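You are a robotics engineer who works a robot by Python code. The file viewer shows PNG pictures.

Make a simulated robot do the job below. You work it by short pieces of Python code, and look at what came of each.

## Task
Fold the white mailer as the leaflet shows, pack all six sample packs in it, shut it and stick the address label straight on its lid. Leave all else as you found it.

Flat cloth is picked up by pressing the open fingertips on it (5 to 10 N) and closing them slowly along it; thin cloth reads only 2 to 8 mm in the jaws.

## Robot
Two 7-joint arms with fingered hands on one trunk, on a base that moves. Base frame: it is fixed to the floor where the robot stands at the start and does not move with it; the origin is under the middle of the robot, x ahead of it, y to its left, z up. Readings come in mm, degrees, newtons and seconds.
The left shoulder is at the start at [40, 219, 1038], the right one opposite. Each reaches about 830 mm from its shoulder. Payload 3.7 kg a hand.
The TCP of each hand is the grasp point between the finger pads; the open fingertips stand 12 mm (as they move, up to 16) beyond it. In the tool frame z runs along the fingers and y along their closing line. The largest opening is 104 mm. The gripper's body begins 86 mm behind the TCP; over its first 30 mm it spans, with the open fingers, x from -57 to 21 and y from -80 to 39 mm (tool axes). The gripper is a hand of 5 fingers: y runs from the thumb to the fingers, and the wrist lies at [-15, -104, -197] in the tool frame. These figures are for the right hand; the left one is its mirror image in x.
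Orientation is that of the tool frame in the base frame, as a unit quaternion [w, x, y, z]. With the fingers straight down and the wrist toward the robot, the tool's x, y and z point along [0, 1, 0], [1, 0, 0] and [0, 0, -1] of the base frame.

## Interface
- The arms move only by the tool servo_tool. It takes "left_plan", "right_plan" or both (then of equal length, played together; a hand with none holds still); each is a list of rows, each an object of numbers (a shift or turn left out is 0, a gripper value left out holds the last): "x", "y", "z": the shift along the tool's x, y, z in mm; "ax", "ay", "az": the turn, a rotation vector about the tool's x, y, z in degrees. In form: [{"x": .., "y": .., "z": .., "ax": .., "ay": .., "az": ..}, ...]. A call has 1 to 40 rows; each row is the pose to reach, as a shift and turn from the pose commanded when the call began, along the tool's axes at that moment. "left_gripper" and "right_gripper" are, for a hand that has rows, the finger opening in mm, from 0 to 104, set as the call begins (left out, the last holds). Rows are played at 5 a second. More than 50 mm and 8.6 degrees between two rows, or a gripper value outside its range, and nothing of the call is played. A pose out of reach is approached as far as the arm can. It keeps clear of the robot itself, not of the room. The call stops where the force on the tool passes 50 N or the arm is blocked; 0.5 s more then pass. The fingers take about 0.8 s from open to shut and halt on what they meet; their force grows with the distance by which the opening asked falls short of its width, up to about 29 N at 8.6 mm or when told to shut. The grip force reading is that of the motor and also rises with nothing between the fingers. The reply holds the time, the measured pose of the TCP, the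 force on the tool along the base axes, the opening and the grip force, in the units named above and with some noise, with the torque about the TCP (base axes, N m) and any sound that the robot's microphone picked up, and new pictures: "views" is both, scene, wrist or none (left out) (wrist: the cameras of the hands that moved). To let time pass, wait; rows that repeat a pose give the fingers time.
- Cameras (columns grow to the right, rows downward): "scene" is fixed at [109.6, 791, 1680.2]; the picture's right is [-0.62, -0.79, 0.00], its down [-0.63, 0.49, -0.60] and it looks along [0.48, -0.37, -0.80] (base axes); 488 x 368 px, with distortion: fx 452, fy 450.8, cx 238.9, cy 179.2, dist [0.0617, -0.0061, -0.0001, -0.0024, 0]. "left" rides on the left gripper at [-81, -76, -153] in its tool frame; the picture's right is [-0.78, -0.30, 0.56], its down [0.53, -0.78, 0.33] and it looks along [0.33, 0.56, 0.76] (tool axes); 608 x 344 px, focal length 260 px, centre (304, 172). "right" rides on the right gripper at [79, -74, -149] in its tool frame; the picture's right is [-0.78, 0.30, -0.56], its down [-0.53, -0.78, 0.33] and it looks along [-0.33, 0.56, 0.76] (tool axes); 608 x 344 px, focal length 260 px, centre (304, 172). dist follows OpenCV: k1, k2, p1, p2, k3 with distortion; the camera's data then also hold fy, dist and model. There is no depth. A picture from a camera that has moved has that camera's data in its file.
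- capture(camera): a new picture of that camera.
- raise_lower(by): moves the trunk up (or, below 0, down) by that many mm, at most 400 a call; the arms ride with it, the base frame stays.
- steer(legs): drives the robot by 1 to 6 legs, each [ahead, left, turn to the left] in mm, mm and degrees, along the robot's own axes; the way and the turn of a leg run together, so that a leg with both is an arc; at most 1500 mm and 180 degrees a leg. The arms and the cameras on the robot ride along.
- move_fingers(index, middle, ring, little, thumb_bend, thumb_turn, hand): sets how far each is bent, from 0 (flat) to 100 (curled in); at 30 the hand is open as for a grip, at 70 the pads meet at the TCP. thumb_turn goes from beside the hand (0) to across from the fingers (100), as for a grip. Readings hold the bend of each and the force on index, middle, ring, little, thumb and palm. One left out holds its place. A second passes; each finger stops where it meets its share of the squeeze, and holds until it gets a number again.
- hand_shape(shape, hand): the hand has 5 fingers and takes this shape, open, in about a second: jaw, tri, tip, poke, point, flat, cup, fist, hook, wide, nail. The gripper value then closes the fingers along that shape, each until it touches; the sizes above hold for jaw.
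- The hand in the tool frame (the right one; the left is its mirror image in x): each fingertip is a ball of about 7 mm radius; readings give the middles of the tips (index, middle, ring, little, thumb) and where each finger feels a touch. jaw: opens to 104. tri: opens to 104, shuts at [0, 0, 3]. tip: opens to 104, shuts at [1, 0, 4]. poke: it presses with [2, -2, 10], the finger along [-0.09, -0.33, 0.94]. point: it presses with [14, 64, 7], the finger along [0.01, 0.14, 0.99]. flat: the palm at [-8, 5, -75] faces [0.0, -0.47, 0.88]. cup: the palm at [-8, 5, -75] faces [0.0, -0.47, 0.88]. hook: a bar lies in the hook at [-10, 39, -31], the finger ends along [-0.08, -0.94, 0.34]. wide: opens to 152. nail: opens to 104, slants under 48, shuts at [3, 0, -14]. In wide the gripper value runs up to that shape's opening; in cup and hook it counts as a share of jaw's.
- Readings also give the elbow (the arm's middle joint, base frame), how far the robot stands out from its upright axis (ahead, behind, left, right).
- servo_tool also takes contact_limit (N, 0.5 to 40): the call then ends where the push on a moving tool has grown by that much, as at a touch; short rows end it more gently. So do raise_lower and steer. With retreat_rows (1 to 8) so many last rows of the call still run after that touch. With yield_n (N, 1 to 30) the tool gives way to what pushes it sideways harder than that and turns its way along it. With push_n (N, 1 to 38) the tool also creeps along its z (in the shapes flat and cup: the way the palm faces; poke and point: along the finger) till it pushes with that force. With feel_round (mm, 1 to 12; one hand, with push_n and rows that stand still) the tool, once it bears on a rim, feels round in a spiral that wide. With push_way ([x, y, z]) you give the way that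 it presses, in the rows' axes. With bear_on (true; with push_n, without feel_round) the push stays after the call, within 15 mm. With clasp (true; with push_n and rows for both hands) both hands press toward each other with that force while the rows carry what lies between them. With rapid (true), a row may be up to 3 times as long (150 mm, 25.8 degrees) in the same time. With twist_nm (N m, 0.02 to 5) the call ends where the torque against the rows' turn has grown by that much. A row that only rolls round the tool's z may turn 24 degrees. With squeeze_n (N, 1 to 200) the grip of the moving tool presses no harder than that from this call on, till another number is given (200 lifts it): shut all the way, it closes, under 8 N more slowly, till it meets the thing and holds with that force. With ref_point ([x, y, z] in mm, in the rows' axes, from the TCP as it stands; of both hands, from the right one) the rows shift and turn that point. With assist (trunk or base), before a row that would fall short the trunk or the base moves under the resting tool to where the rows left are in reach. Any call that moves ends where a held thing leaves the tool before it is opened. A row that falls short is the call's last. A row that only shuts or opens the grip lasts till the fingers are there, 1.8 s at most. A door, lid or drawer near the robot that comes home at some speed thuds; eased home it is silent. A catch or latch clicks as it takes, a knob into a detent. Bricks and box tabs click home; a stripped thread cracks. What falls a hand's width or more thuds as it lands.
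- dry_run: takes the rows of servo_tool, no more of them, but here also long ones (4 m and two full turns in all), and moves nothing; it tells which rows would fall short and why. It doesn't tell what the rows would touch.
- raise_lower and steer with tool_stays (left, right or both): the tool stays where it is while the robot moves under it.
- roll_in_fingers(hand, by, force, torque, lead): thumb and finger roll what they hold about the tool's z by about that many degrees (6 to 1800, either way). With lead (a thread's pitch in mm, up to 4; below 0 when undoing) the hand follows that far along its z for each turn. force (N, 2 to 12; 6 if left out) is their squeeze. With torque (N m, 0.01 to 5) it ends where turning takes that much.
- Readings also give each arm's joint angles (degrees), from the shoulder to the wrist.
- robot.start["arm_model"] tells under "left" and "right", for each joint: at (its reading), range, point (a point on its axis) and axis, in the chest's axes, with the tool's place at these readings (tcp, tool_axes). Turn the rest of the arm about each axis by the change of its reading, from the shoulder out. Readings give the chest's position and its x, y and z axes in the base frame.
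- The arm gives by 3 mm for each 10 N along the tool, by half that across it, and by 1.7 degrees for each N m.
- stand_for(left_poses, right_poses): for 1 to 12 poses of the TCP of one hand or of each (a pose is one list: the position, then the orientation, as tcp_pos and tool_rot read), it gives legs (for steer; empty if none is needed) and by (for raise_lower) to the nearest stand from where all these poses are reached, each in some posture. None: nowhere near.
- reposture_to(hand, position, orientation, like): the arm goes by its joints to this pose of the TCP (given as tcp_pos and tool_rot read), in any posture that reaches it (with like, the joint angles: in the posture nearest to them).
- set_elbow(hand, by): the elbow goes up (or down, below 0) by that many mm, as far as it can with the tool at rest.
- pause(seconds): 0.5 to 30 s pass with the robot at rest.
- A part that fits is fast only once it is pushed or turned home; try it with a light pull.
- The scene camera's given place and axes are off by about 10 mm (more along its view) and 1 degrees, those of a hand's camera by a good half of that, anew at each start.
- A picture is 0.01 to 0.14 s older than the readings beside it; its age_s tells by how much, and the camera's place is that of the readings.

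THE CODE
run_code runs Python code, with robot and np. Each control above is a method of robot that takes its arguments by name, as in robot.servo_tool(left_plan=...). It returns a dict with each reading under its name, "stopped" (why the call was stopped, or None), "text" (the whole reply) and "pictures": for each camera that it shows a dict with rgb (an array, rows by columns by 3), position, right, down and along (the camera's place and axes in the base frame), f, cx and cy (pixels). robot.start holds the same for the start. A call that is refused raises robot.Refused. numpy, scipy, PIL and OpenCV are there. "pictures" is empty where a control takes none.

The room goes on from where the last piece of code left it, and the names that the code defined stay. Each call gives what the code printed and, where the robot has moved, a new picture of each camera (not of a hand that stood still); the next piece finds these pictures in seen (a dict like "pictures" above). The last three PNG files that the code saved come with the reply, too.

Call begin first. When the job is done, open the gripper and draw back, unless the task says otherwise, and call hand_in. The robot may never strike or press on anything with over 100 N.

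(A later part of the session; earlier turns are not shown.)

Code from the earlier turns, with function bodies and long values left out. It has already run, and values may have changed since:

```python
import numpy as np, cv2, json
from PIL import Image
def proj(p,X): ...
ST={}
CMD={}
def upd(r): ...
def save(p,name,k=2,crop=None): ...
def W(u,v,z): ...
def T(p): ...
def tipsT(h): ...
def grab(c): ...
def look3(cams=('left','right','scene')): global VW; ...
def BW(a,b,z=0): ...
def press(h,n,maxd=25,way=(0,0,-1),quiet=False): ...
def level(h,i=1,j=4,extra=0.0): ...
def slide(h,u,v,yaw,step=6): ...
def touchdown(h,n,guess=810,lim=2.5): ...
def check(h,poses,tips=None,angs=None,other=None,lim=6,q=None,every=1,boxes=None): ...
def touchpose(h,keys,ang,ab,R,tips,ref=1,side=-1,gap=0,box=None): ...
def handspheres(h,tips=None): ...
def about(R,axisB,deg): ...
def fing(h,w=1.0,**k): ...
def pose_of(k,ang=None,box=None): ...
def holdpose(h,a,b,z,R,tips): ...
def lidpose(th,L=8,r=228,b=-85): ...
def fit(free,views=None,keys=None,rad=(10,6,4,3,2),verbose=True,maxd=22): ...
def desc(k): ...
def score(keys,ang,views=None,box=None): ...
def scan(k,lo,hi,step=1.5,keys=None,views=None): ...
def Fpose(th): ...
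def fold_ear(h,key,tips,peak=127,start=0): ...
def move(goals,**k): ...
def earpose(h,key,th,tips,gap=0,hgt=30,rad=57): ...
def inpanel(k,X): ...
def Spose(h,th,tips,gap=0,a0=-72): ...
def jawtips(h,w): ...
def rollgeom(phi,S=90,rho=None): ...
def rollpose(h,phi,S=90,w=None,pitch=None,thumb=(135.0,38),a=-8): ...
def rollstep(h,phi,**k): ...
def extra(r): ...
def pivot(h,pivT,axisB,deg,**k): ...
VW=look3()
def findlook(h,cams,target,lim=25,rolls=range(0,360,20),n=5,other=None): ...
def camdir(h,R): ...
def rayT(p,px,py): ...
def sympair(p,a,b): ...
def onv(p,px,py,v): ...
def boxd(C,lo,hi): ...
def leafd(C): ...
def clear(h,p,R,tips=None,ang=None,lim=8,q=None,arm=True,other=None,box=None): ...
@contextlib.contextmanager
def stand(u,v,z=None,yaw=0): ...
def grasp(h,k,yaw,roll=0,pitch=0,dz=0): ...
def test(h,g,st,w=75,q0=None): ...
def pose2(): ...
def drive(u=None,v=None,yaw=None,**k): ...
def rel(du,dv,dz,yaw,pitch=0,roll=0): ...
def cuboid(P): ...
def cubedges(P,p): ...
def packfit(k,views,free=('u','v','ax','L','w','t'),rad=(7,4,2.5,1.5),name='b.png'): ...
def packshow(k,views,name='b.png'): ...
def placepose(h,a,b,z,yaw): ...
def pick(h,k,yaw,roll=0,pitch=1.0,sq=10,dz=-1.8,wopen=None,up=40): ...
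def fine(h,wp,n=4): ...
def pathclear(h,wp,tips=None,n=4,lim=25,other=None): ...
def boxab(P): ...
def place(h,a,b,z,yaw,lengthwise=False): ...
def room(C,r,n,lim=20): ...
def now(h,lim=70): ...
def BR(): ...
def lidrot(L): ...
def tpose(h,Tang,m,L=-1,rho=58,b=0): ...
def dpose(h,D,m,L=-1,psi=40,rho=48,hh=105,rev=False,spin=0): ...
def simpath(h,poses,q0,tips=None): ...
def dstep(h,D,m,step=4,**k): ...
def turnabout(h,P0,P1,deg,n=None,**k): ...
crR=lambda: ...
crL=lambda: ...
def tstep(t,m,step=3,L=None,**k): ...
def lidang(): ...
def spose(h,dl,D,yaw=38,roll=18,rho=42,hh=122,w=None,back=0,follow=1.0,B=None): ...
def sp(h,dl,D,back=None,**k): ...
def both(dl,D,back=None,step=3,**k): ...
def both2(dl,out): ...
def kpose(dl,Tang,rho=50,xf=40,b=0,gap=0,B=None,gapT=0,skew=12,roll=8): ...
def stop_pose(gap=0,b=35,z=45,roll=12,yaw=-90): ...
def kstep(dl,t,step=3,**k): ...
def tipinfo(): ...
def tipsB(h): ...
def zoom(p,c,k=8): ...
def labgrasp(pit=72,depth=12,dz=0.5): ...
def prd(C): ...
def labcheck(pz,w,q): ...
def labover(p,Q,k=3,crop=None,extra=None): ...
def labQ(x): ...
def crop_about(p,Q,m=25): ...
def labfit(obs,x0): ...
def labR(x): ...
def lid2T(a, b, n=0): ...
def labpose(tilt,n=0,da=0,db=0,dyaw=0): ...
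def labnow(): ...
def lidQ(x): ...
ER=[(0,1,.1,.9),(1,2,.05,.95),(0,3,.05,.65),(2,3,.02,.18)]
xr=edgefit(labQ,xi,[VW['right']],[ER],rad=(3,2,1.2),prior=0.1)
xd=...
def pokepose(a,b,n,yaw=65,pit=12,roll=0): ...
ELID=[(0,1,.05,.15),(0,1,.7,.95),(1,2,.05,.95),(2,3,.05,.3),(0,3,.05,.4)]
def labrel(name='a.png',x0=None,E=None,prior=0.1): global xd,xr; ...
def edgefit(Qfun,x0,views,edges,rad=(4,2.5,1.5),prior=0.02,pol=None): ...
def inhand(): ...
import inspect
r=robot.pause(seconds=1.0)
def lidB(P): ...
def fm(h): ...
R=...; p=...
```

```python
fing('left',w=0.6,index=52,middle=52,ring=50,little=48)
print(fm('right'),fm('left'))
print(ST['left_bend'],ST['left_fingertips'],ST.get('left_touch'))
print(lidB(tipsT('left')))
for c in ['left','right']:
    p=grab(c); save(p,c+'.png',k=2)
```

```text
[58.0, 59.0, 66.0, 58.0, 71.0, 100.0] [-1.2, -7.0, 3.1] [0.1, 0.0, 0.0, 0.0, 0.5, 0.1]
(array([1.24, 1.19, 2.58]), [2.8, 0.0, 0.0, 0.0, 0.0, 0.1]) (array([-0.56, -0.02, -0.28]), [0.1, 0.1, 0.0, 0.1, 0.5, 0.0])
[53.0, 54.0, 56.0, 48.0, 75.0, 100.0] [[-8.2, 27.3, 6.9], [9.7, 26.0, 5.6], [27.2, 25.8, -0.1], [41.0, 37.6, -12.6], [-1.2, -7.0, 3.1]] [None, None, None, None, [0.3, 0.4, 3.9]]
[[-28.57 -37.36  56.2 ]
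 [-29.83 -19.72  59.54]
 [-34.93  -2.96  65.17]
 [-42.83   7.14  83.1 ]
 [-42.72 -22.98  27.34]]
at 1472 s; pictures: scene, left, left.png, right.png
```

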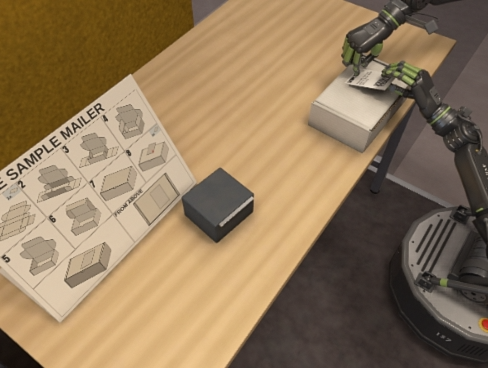

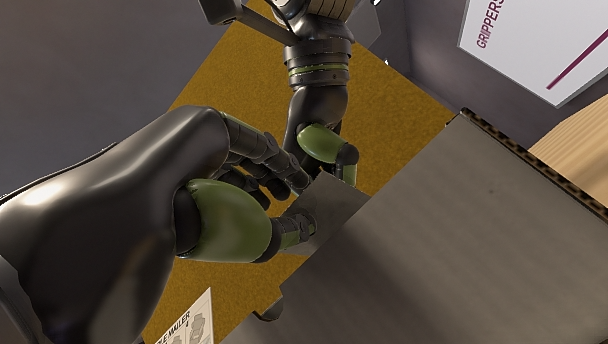

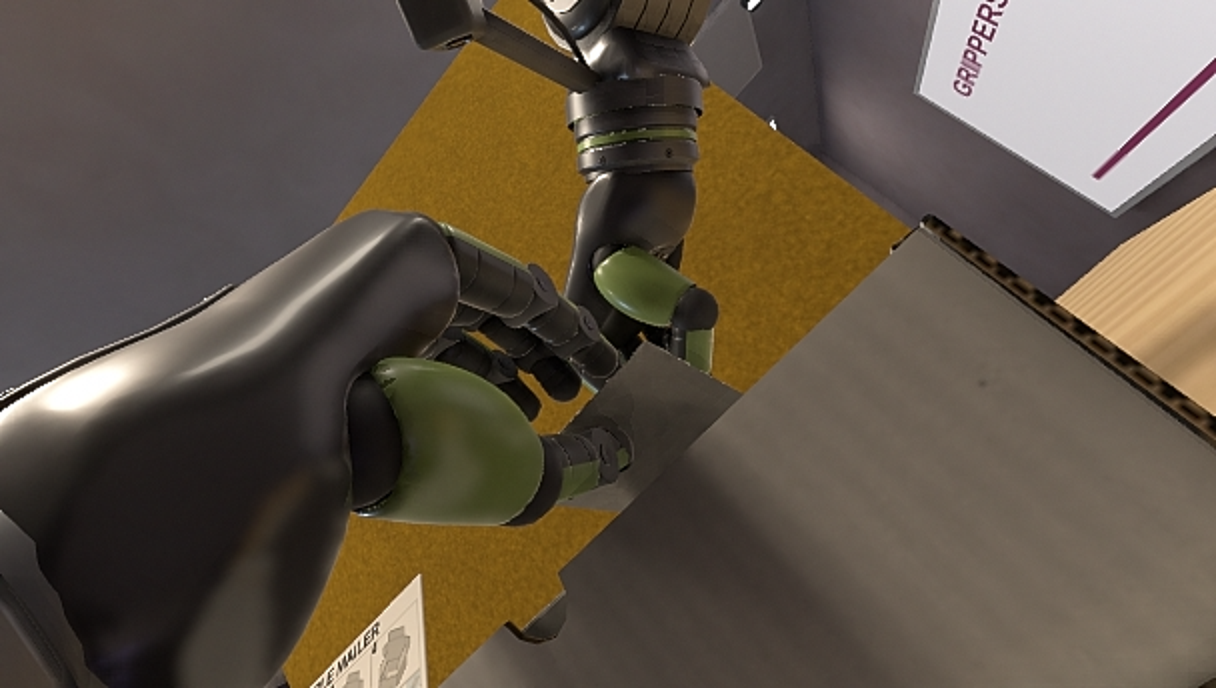

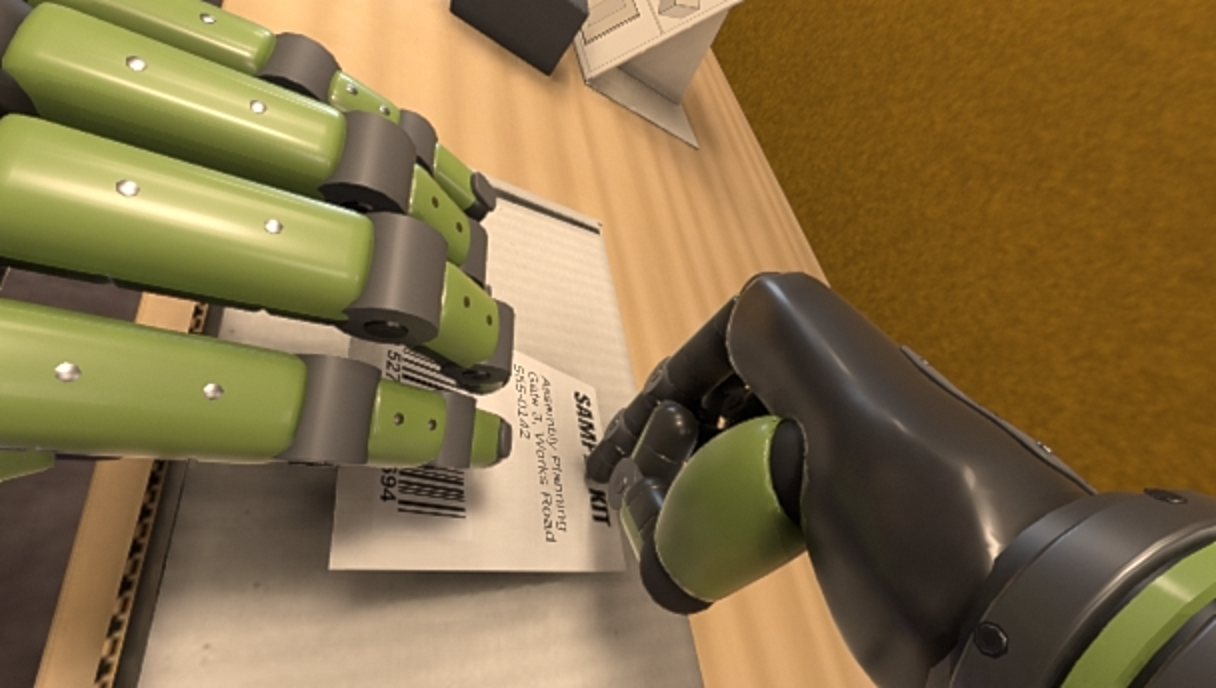

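```python
print(labnow(), globals().get('xr'), globals().get('xd'))
x0=np.array(xr).copy()
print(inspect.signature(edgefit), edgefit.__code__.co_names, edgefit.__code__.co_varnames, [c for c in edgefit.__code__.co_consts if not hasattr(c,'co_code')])
print(ER,ELID)
labrel('a.png',x0=labnow())
print(xr,xd)
```

```text
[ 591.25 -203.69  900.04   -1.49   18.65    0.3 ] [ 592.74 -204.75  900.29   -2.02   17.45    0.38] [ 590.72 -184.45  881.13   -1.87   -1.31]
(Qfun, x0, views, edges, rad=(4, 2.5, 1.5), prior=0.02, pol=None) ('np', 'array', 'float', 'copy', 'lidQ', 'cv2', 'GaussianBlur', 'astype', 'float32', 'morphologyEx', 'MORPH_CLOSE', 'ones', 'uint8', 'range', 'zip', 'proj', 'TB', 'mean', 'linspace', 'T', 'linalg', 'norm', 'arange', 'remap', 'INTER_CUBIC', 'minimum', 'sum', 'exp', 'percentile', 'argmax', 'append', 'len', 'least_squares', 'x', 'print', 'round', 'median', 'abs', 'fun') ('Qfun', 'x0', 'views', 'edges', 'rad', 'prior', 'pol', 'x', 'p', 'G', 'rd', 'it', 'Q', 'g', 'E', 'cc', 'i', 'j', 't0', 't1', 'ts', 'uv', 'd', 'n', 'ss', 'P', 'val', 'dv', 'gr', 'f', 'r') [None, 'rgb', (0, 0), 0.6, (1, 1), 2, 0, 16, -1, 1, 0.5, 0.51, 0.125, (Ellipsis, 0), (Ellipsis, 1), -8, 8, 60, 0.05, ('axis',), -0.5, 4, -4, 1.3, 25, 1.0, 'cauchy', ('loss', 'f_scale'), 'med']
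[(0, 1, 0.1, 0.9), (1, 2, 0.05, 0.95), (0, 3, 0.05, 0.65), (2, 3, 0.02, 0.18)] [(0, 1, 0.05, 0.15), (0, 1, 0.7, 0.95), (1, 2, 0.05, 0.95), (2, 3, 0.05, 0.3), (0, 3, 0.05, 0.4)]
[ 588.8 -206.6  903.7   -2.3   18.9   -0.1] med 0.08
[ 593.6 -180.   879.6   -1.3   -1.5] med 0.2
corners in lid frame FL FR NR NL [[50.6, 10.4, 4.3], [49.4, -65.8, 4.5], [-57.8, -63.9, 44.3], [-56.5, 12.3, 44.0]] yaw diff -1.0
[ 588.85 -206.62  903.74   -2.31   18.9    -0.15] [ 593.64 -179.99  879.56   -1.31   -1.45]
at 1472 s; pictures: a.png
```

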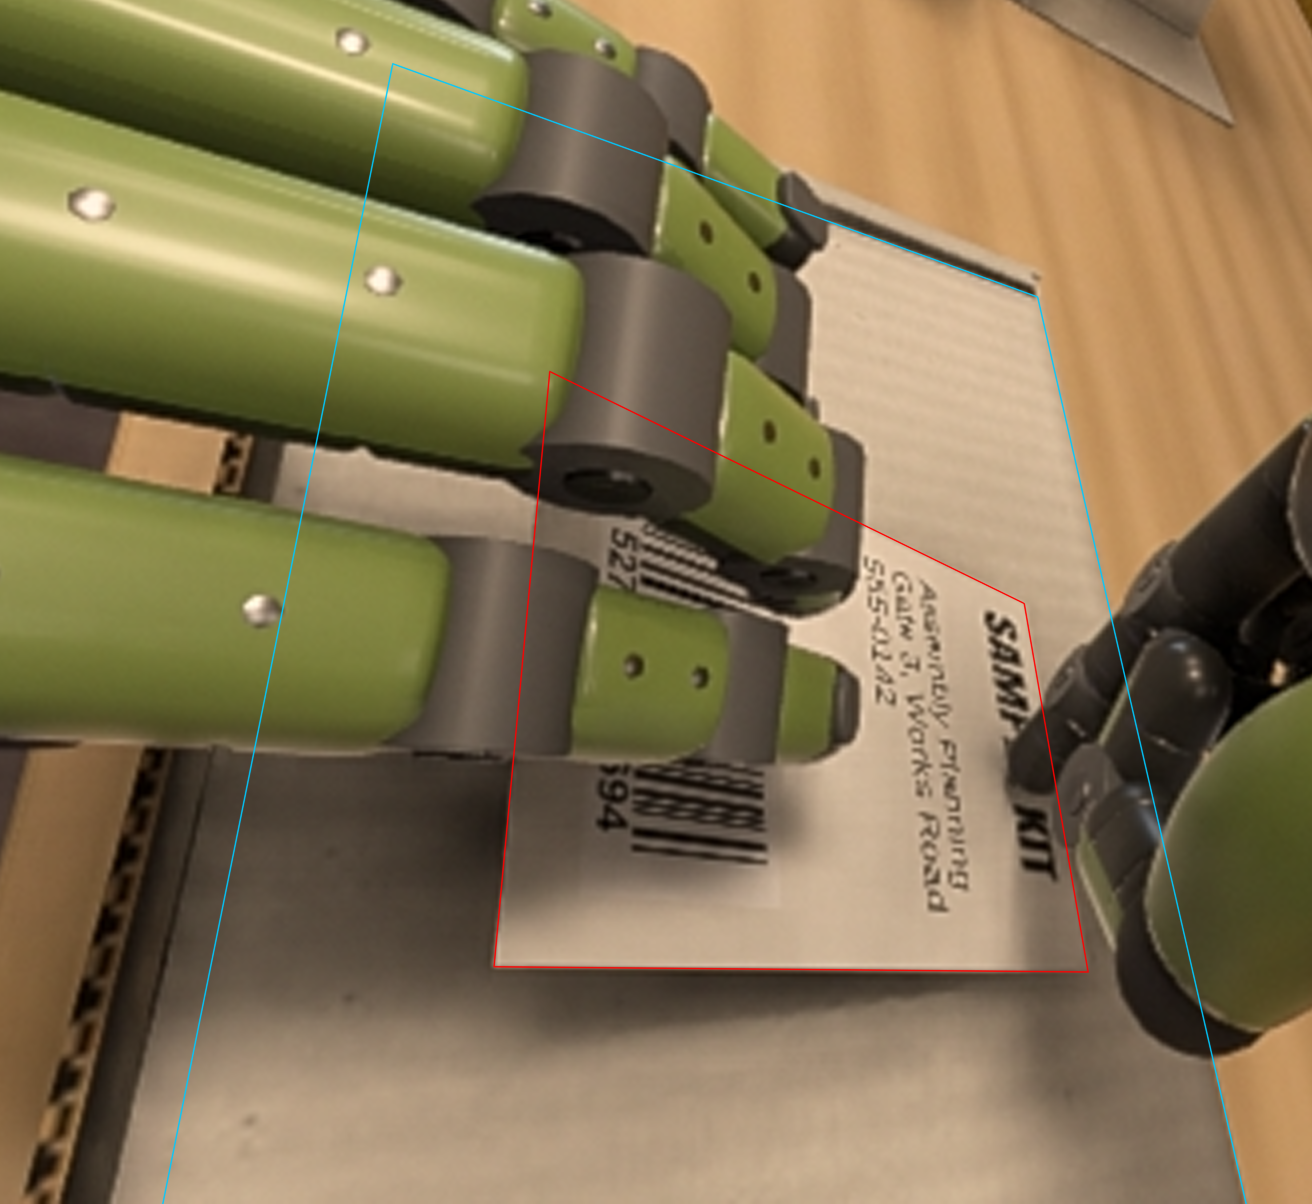

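```python
p=VW['right'] if isinstance(VW,dict) else VW[0]
print(type(VW), p.keys())
def ray(p,uv):
    d=np.array(p['along'])+np.array(p['right'])*(uv[0]-p['cx'])/p['f']+np.array(p['down'])*(uv[1]-p['cy'])/p['f']
    return np.array(p['position']),d
def onlid(p,uv,n=0.3):
    o,d=ray(p,uv); A=lidB(T(o)); B=lidB(T(o+d*100)); t=(n-A[2])/(B[2]-A[2]); return A+(B-A)*t
for nm,uv in [('FR0',(630,561)),('FL0',(599,380)),('FR1',(624,571)),('FL1',(593,387)),('lidFL',(600,234))]:
    print(nm,onlid(p,np.array(uv)/2-0.25))
```

```text
<class 'dict'> dict_keys(['position', 'right', 'down', 'along', 'f', 'cx', 'cy', 'age_s', 'rgb', 'hand', 'toolR', 'toolp', 'sph', 'mask'])
FR0 [ 57.12 -56.91   0.3 ]
FL0 [58.25 20.6   0.3 ]
FR1 [ 53.42 -60.18   0.3 ]
FL1 [54.11 16.47  0.3 ]
lidFL [ 78.42 117.08   0.3 ]
at 1472 s; pictures: none, as the robot has not moved
```

```python
Bm=np.array(BR()); print(Bm)
def shiftB(hands,d,step=1.5,hold=2,**k):
    g={h:(CMD[h][0]+np.array(BR())@np.array(d,float),CMD[h][1]) for h in hands}
    return move(g,step=step,hold=hold,quiet=True,**k)
def farcorners(name='a.png',x0=None):
    global xr
    p=grab('right'); VW['right']=p
    x=edgefit(labQ,xr if x0 is None else x0,[p],[[(0,1,0.05,0.3),(0,1,0.8,0.95),(1,2,0.05,0.95),(0,3,0.03,0.3),(2,3,0.02,0.18)]] if False else ER,rad=(5,3,1.5,1.2),prior=0.1)
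    xr=x
    Q=labQ(x)
    uv=proj(p,np.array([W(*q) for q in Q]))
    print('far corners on lid',onlid(p,uv[0]),onlid(p,uv[1]),'fit',np.round(x,1))
    im=labover(p,Q,3)
    (im if isinstance(im,Image.Image) else Image.fromarray(im)).save(name)
    return x
try:
    farcorners()
except Exception as e:
    import traceback; traceback.print_exc()
```

```text
[[ 0.97 -0.25  0.  ]
 [ 0.25  0.97  0.  ]
 [ 0.    0.    1.  ]]
Traceback (most recent call last):
  File "code233", line 18, in <module>
    farcorners()
    ~~~~~~~~~~^^
  File "code233", line 9, in farcorners
    x=edgefit(labQ,xr if x0 is None else x0,[p],[[(0,1,0.05,0.3),(0,1,0.8,0.95),(1,2,0.05,0.95),(0,3,0.03,0.3),(2,3,0.02,0.18)]] if False else ER,rad=(5,3,1.5,1.2),prior=0.1)
  File "code223", line 11, in edgefit
    for i,j,t0,t1 in E:
        ^^^^^^^^^
TypeError: cannot unpack non-iterable int object
at 1472 s; pictures: none, as the robot has not moved
```

```python
def farcorners(name='a.png',x0=None,E=None):
    global xr
    p=grab('right'); VW['right']=p
    x=edgefit(labQ,xr if x0 is None else x0,[p],[E or ER],rad=(5,3,1.5,1.2),prior=0.1)
    xr=x
    Q=labQ(x)
    uv=proj(p,np.array([W(*q) for q in Q]))
    print('far corners on lid',onlid(p,uv[0]),onlid(p,uv[1]),'fit',np.round(x,1))
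    im=labover(p,Q,3)
    (im if isinstance(im,Image.Image) else Image.fromarray(im)).save(name)
    return x
farcorners('b.png')
shiftB(['left','right'],(3.2,3.2,0))
print(fm('right'),fm('left'))
farcorners()
```

```text
[ 588.6 -206.8  904.3   -2.4   19.1   -0.3] med 0.07
far corners on lid [54.39 16.39  0.3 ] [ 54.2  -60.53   0.3 ] fit [ 588.6 -206.8  904.3   -2.4   19.1   -0.3]
(array([ 0.21, -0.12,  0.72]), [0.5, 0.0, 0.0, 0.0, 0.0, 0.0]) (array([ 0.37, -0.06,  0.06]), [0.0, 0.0, 0.0, 0.1, 0.0, 0.1])
[ 590.5 -207.4  903.8   -2.5   19.4   -0.4] med 0.07
far corners on lid [55.41 15.07  0.3 ] [ 55.26 -61.36   0.3 ] fit [ 590.5 -207.4  903.8   -2.5   19.4   -0.4]
at 1475 s; pictures: scene, right, left, b.png, a.png
```

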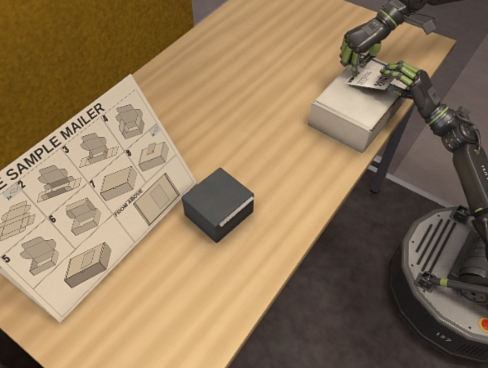

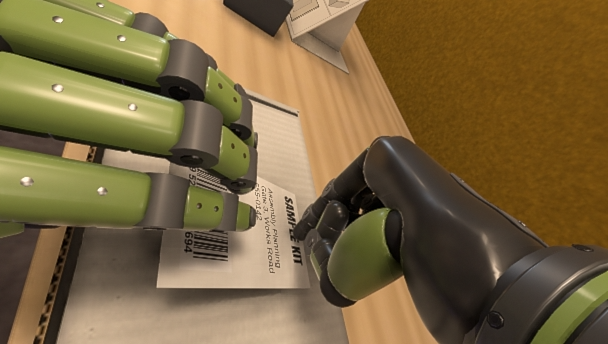

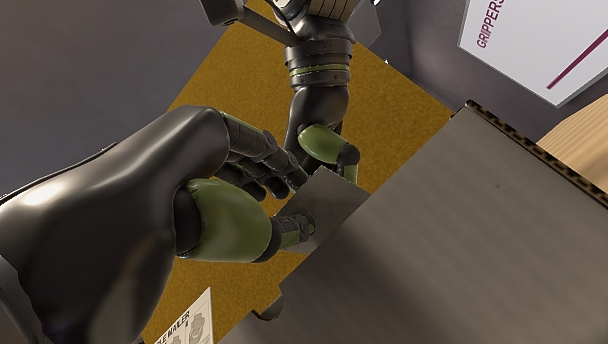

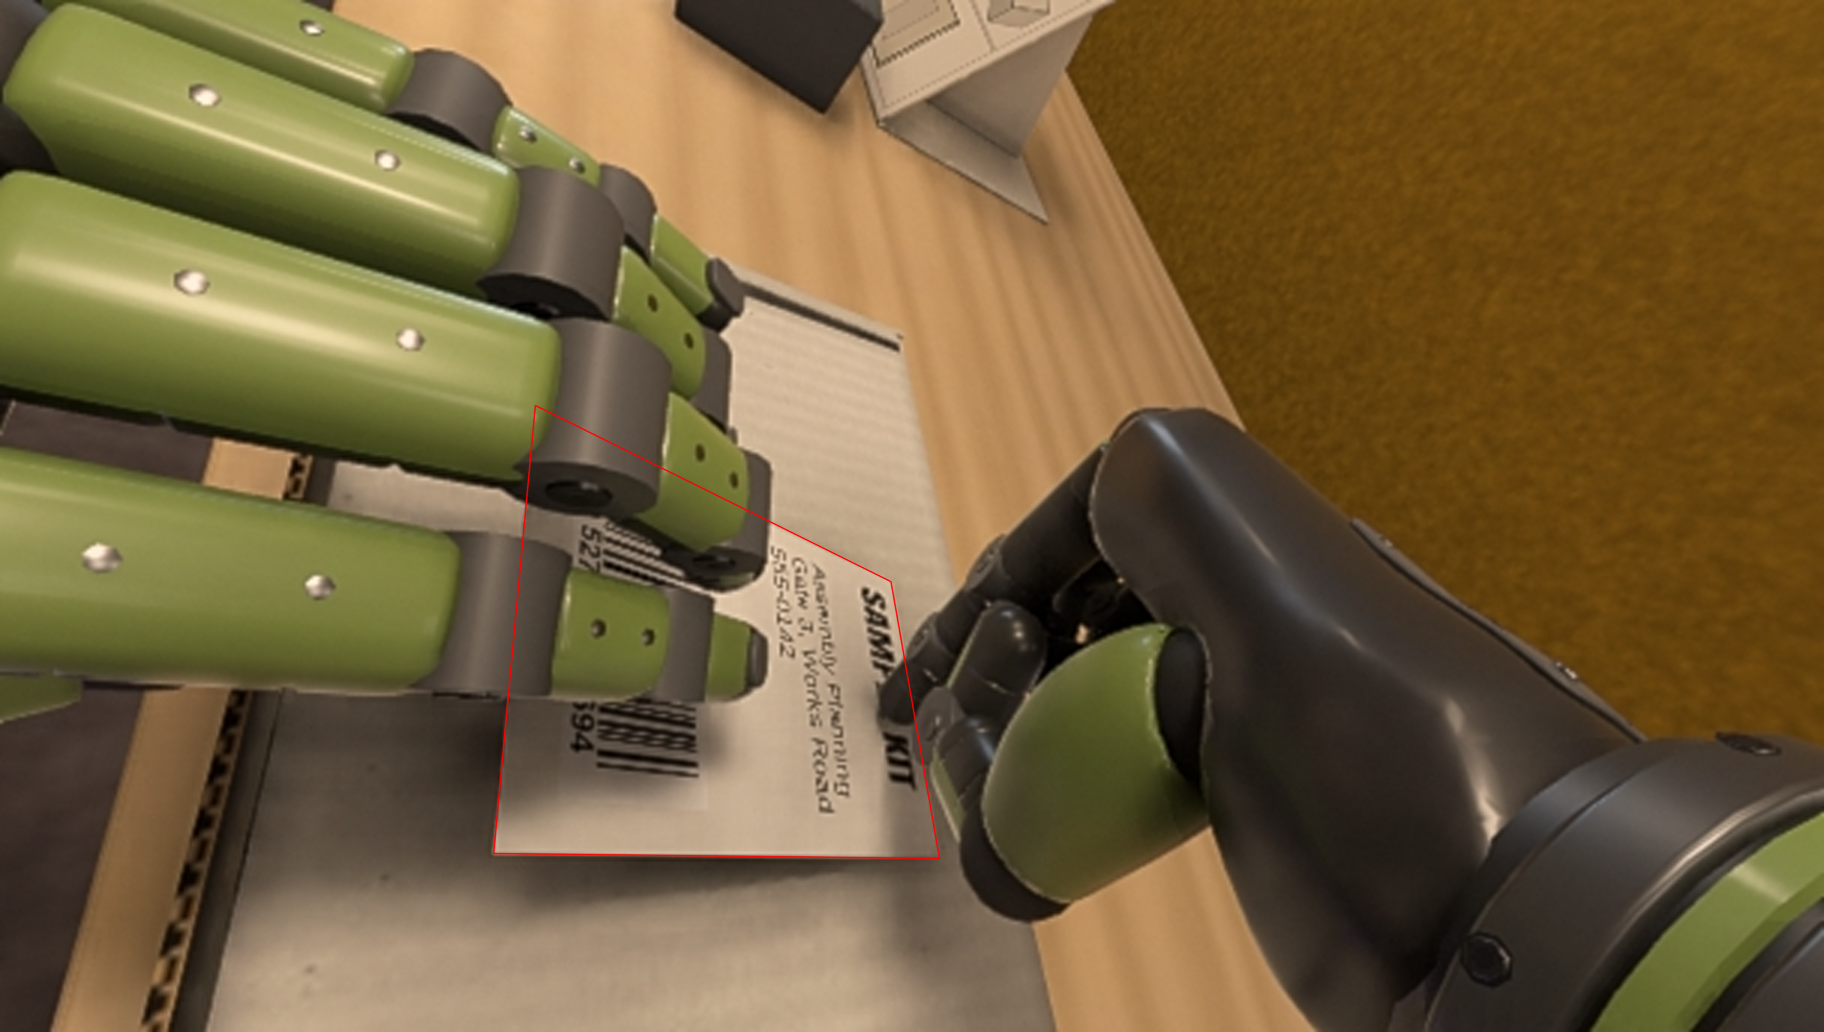

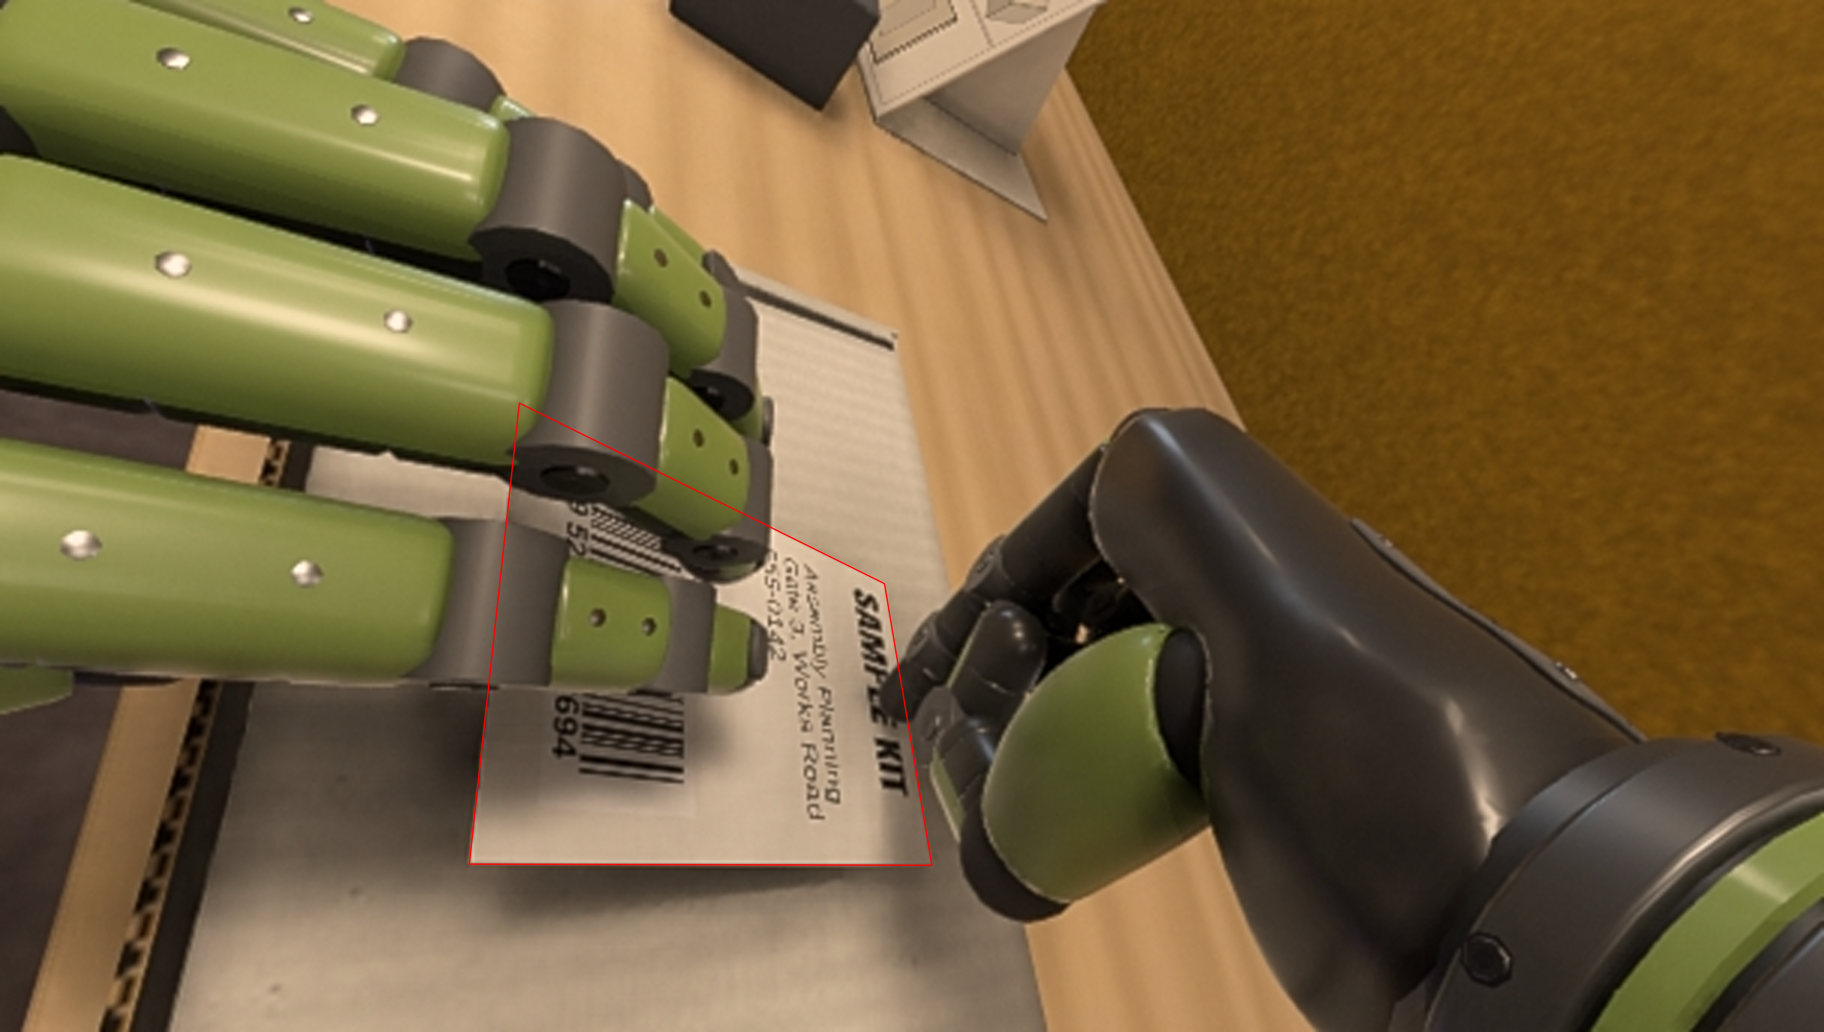

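```python
shiftB(['right'],(0,0,3),step=2,hold=1)
print(fm('right'))
x1=farcorners('b.png')
fing('left',w=0.8,index=72,middle=72)
print(fm('left'),ST['left_bend'],ST['left_fingertips'],ST.get('left_touch'))
farcorners()
```

```text
(array([ 0.01,  0.21, -0.04]), [0.0, 0.0, 0.1, 0.0, 0.1, 0.0])
[ 589.5 -205.6  904.4   -2.3   19.6   -0.3] med 0.06
far corners on lid [54.59 17.37  0.3 ] [ 54.52 -59.33   0.3 ] fit [ 589.5 -205.6  904.4   -2.3   19.6   -0.3]
[70.0, 70.0, 50.0, 48.0, 74.0, 100.0] [-1.2, -7.0, 3.1] [0.5, 0.1, 0.1, 0.1, 0.5, 0.0]
(array([ 0.27,  0.25, -0.23]), [2.0, 0.1, 0.0, 0.0, 2.2, 0.0]) [71.0, 72.0, 50.0, 48.0, 73.0, 100.0] [[-6.1, 4.1, 2.4], [11.3, 2.9, 0.1], [27.8, 34.5, -0.4], [41.0, 37.6, -12.6], [-0.7, -8.5, 4.4]] [[-7.4, -1.1, 2.0], None, None, None, [0.3, -3.0, 4.0]]
[ 592.6 -205.1  902.2   -2.7   17.4    5.3] med 0.18
far corners on lid [62.65 19.44  0.3 ] [ 53.95 -59.39   0.3 ] fit [ 592.6 -205.1  902.2   -2.7   17.4    5.3]
at 1479 s; pictures: scene, left, b.png, a.png
```

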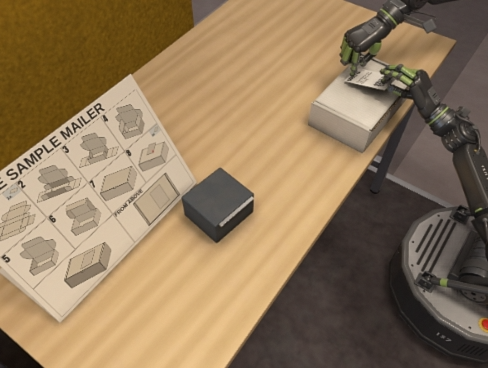

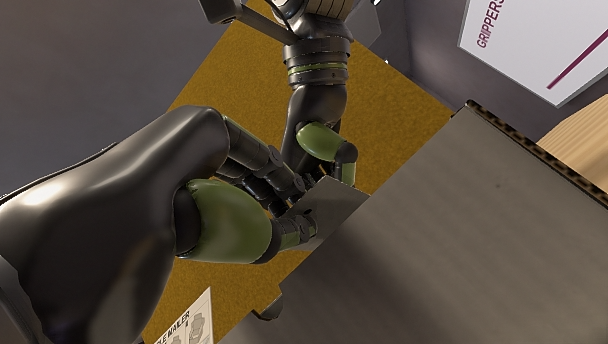

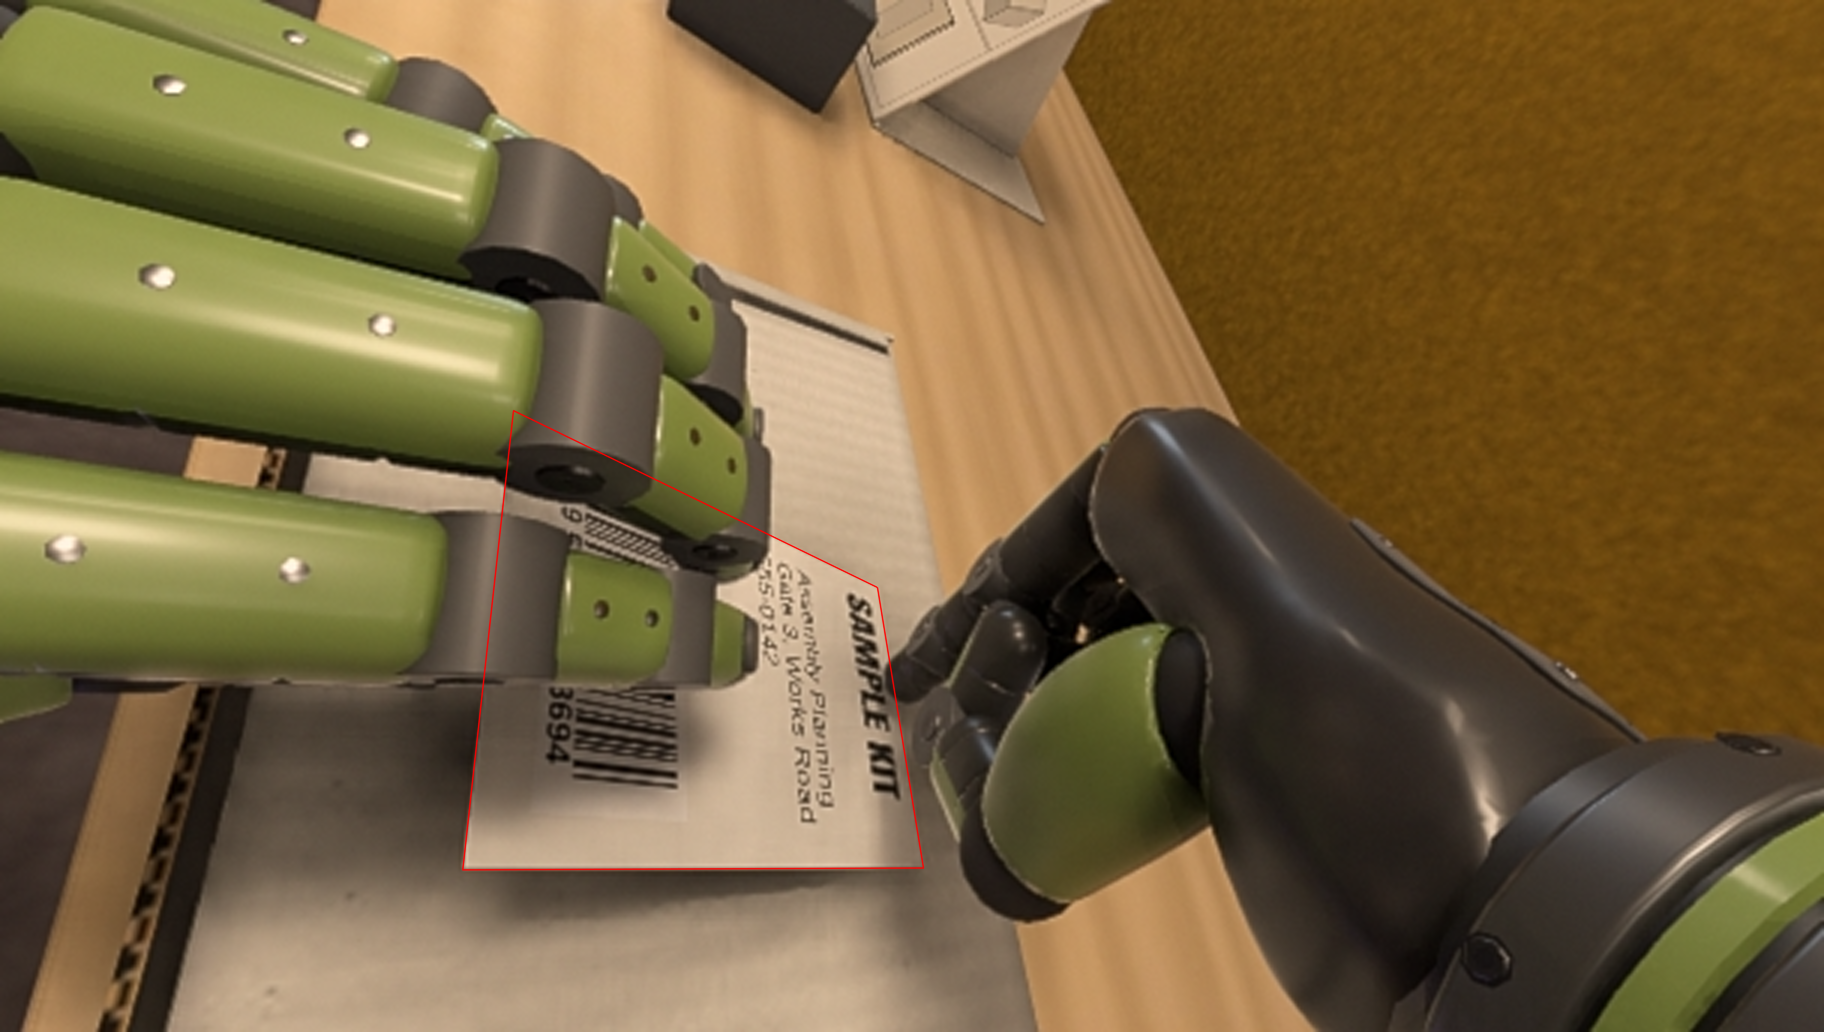

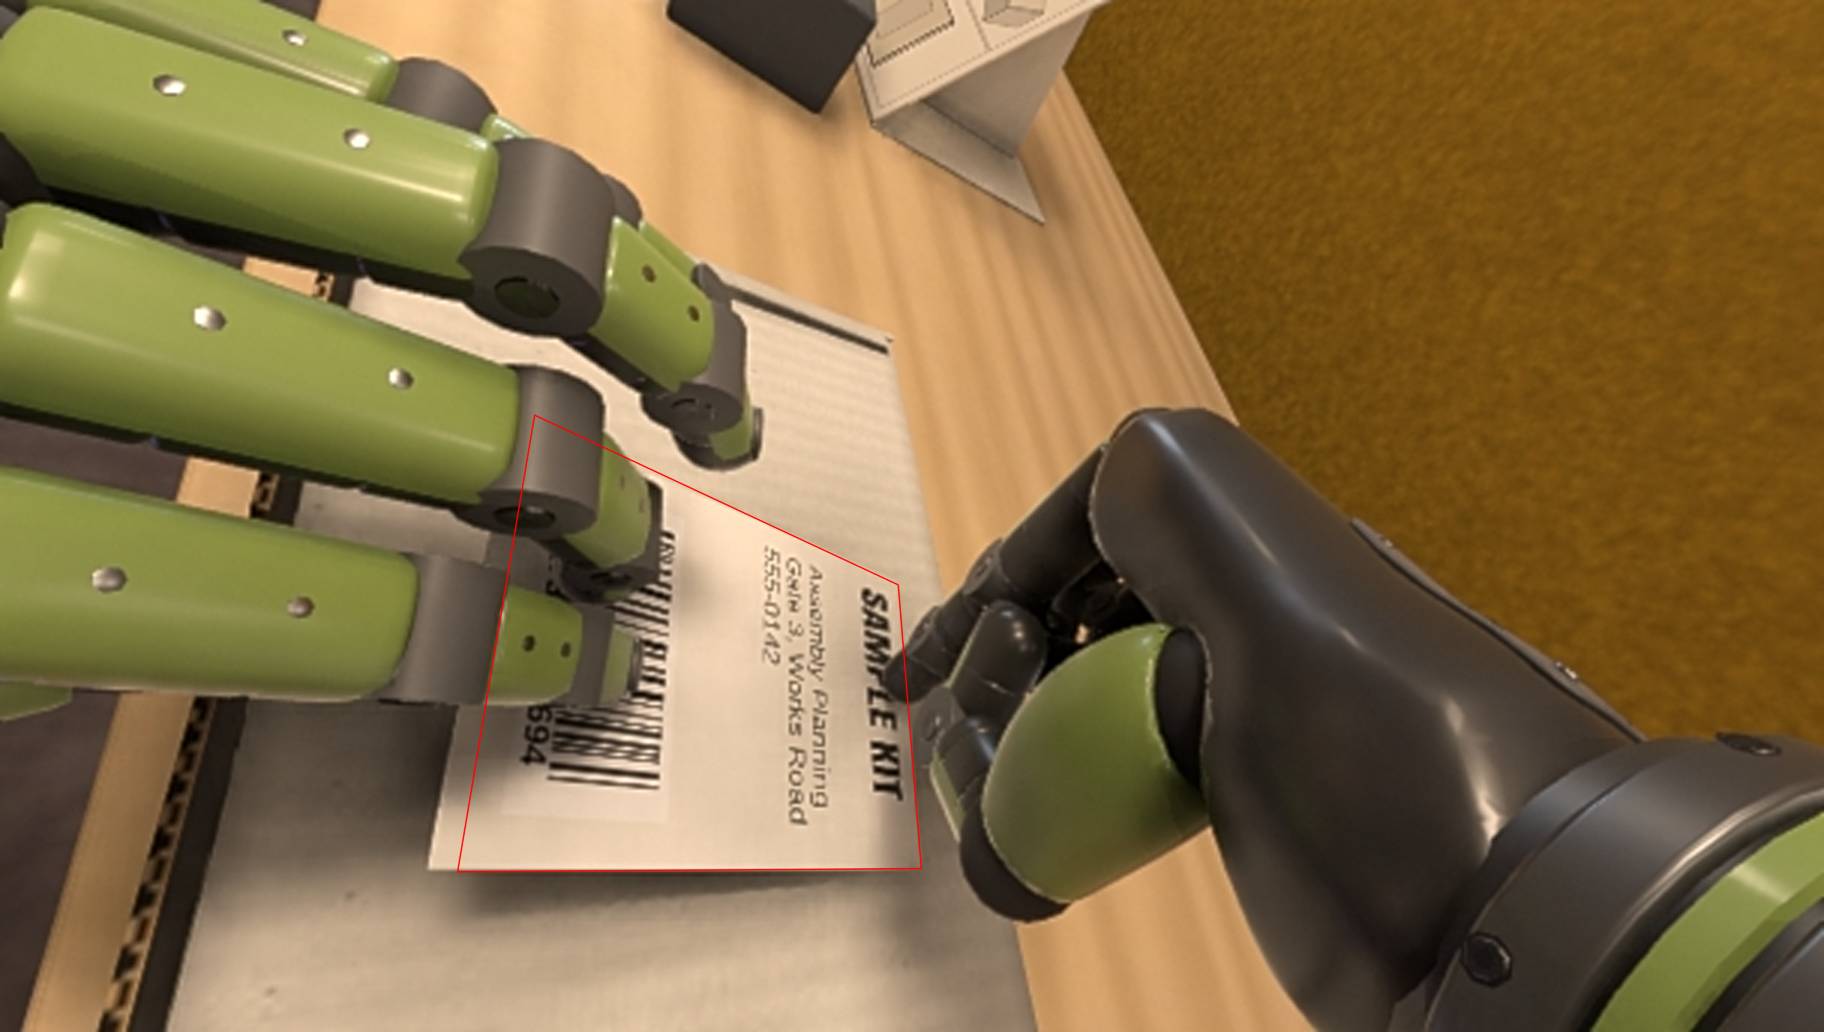

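```python
fing('left',w=0.6,middle=76)
print(fm('left'),ST['left_bend'],ST['left_fingertips'],ST.get('left_touch'))
farcorners('b.png',x0=x1)
```

```text
[72.0, 74.0, 50.0, 48.0, 71.0, 100.0] [-1.0, -10.5, 4.7] [1.9, 1.6, 0.0, 0.0, 3.6, 0.0]
(array([-0.1 , -0.26, -0.22]), [2.0, 1.7, 0.1, 0.0, 3.8, 0.0]) [72.0, 74.0, 50.0, 48.0, 71.0, 100.0] [[-5.2, 1.9, 1.4], [9.9, -1.3, -2.7], [27.8, 34.5, -0.4], [41.0, 37.6, -12.6], [-1.0, -10.5, 4.7]] [[-5.9, -3.2, 1.4], [9.3, -7.3, -0.8], None, None, [0.9, -4.9, 3.0]]
[ 591.7 -204.8  900.9   -3.4   15.3    2.5] med 0.18
far corners on lid [61.22 18.51  0.3 ] [ 55.81 -59.59   0.3 ] fit [ 591.7 -204.8  900.9   -3.4   15.3    2.5]
at 1481 s; pictures: scene, b.png
```

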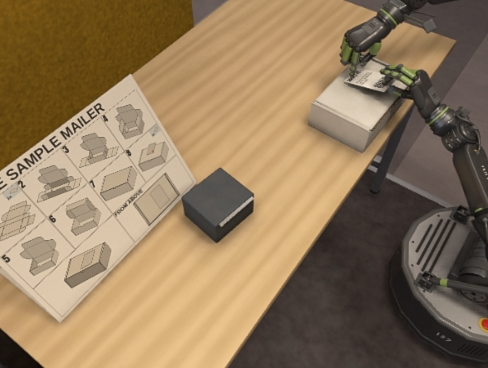

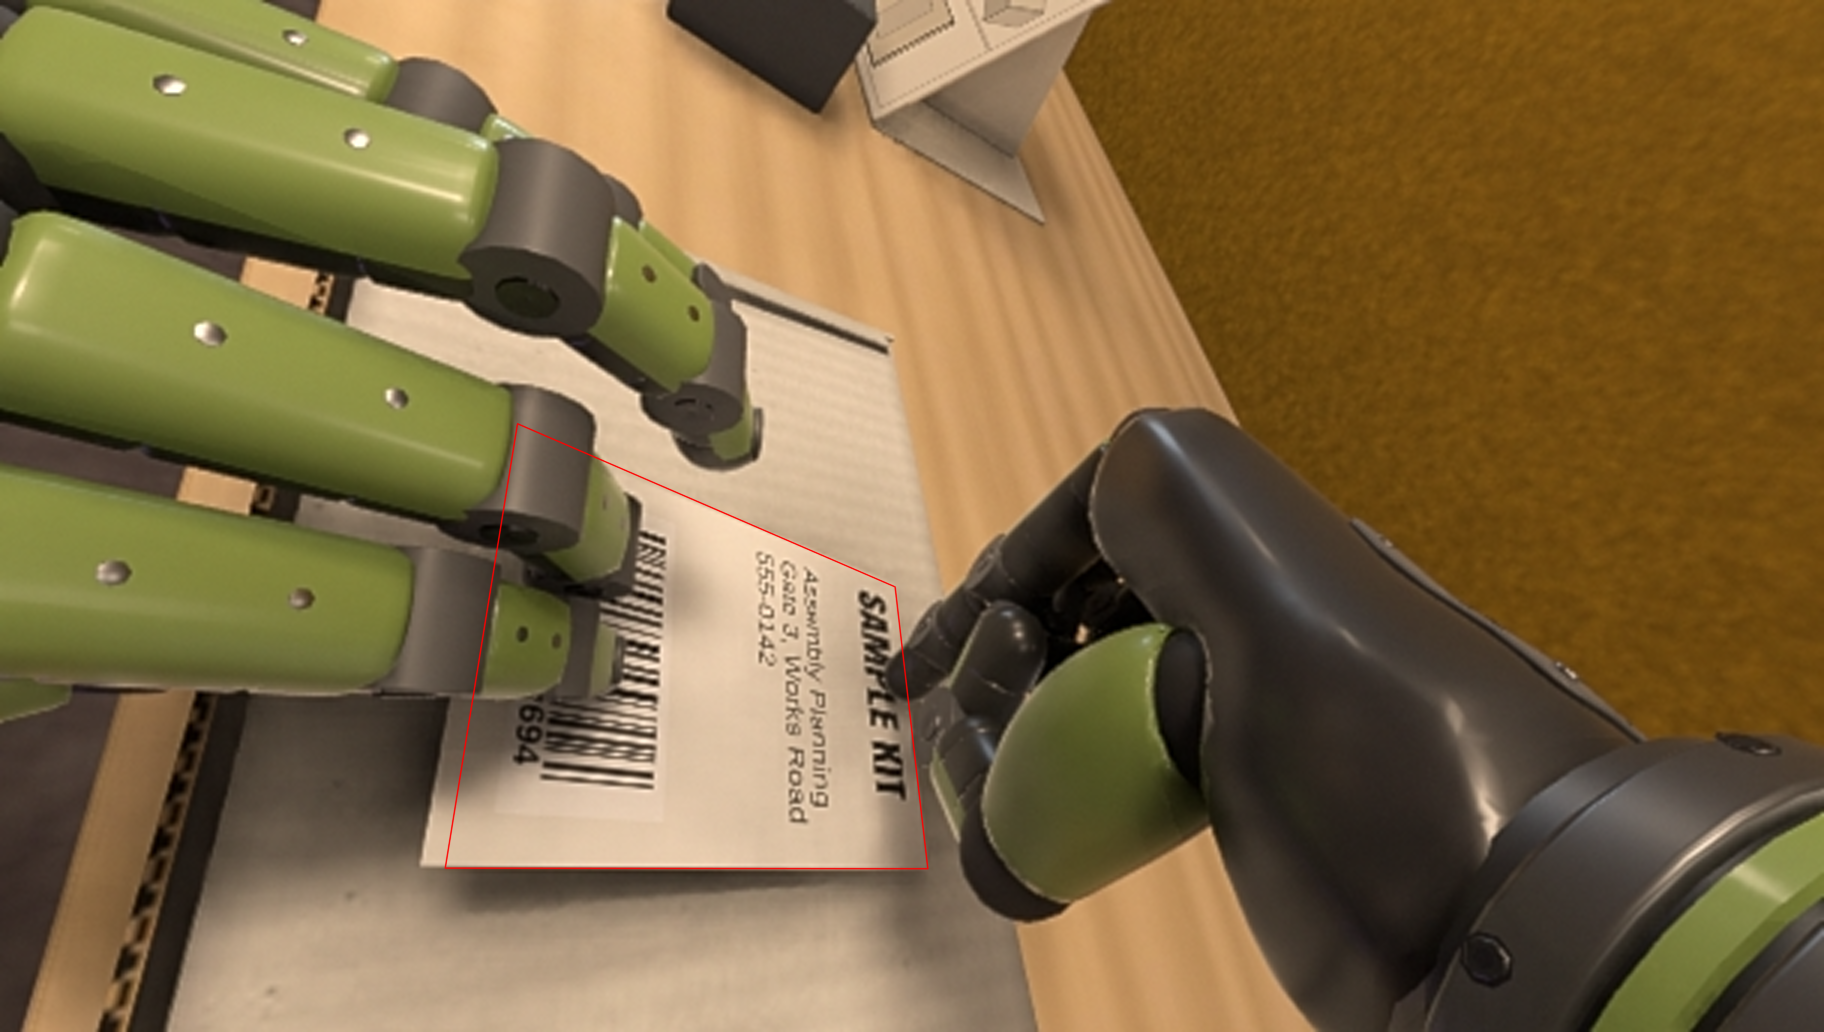

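```python
shiftB(['left'],(1.5,1.5,0),step=1,hold=2)
fing('left',w=0.8,index=52,middle=52)
print(fm('left'),ST['left_bend'],ST['left_fingertips'],ST.get('left_touch'))
farcorners('b.png',x0=x1+np.array([2,1,0,0,0,0]))
farcorners('a.png')
print(lidB(tipsT('left')))
```

```text
[60.0, 61.0, 50.0, 48.0, 72.0, 100.0] [-0.4, -11.4, 4.7] [0.0, 0.0, 0.1, 0.0, 0.0, 0.1]
(array([ 0.  , -0.24,  0.22]), [0.0, 0.0, 0.0, 0.1, 0.1, 0.0]) [55.0, 55.0, 50.0, 48.0, 72.0, 100.0] [[-5.4, 26.9, 3.9], [10.9, 27.2, 3.6], [27.8, 34.5, -0.4], [41.0, 37.6, -12.6], [-0.4, -11.4, 4.7]] [[-6.2, -3.8, 1.3], [9.5, -6.6, -2.5], None, None, [0.1, -5.2, 3.6]]
[ 596.1 -203.6  901.4   -3.3   21.3    0.8] med 0.15
far corners on lid [58.07 16.19  0.3 ] [ 55.1  -58.74   0.3 ] fit [ 596.1 -203.6  901.4   -3.3   21.3    0.8]
[ 596.8 -203.3  899.8   -3.4   20.7    1.3] med 0.16
far corners on lid [58.6  15.96  0.3 ] [ 54.79 -58.7    0.3 ] fit [ 596.8 -203.3  899.8   -3.4   20.7    1.3]
[[-26.8  -30.43  56.85]
 [-26.64 -14.66  61.  ]
 [-27.8   -0.09  72.88]
 [-38.15  11.41  82.55]
 [-37.87 -16.85  22.42]]
at 1485 s; pictures: scene, left, b.png, a.png
```

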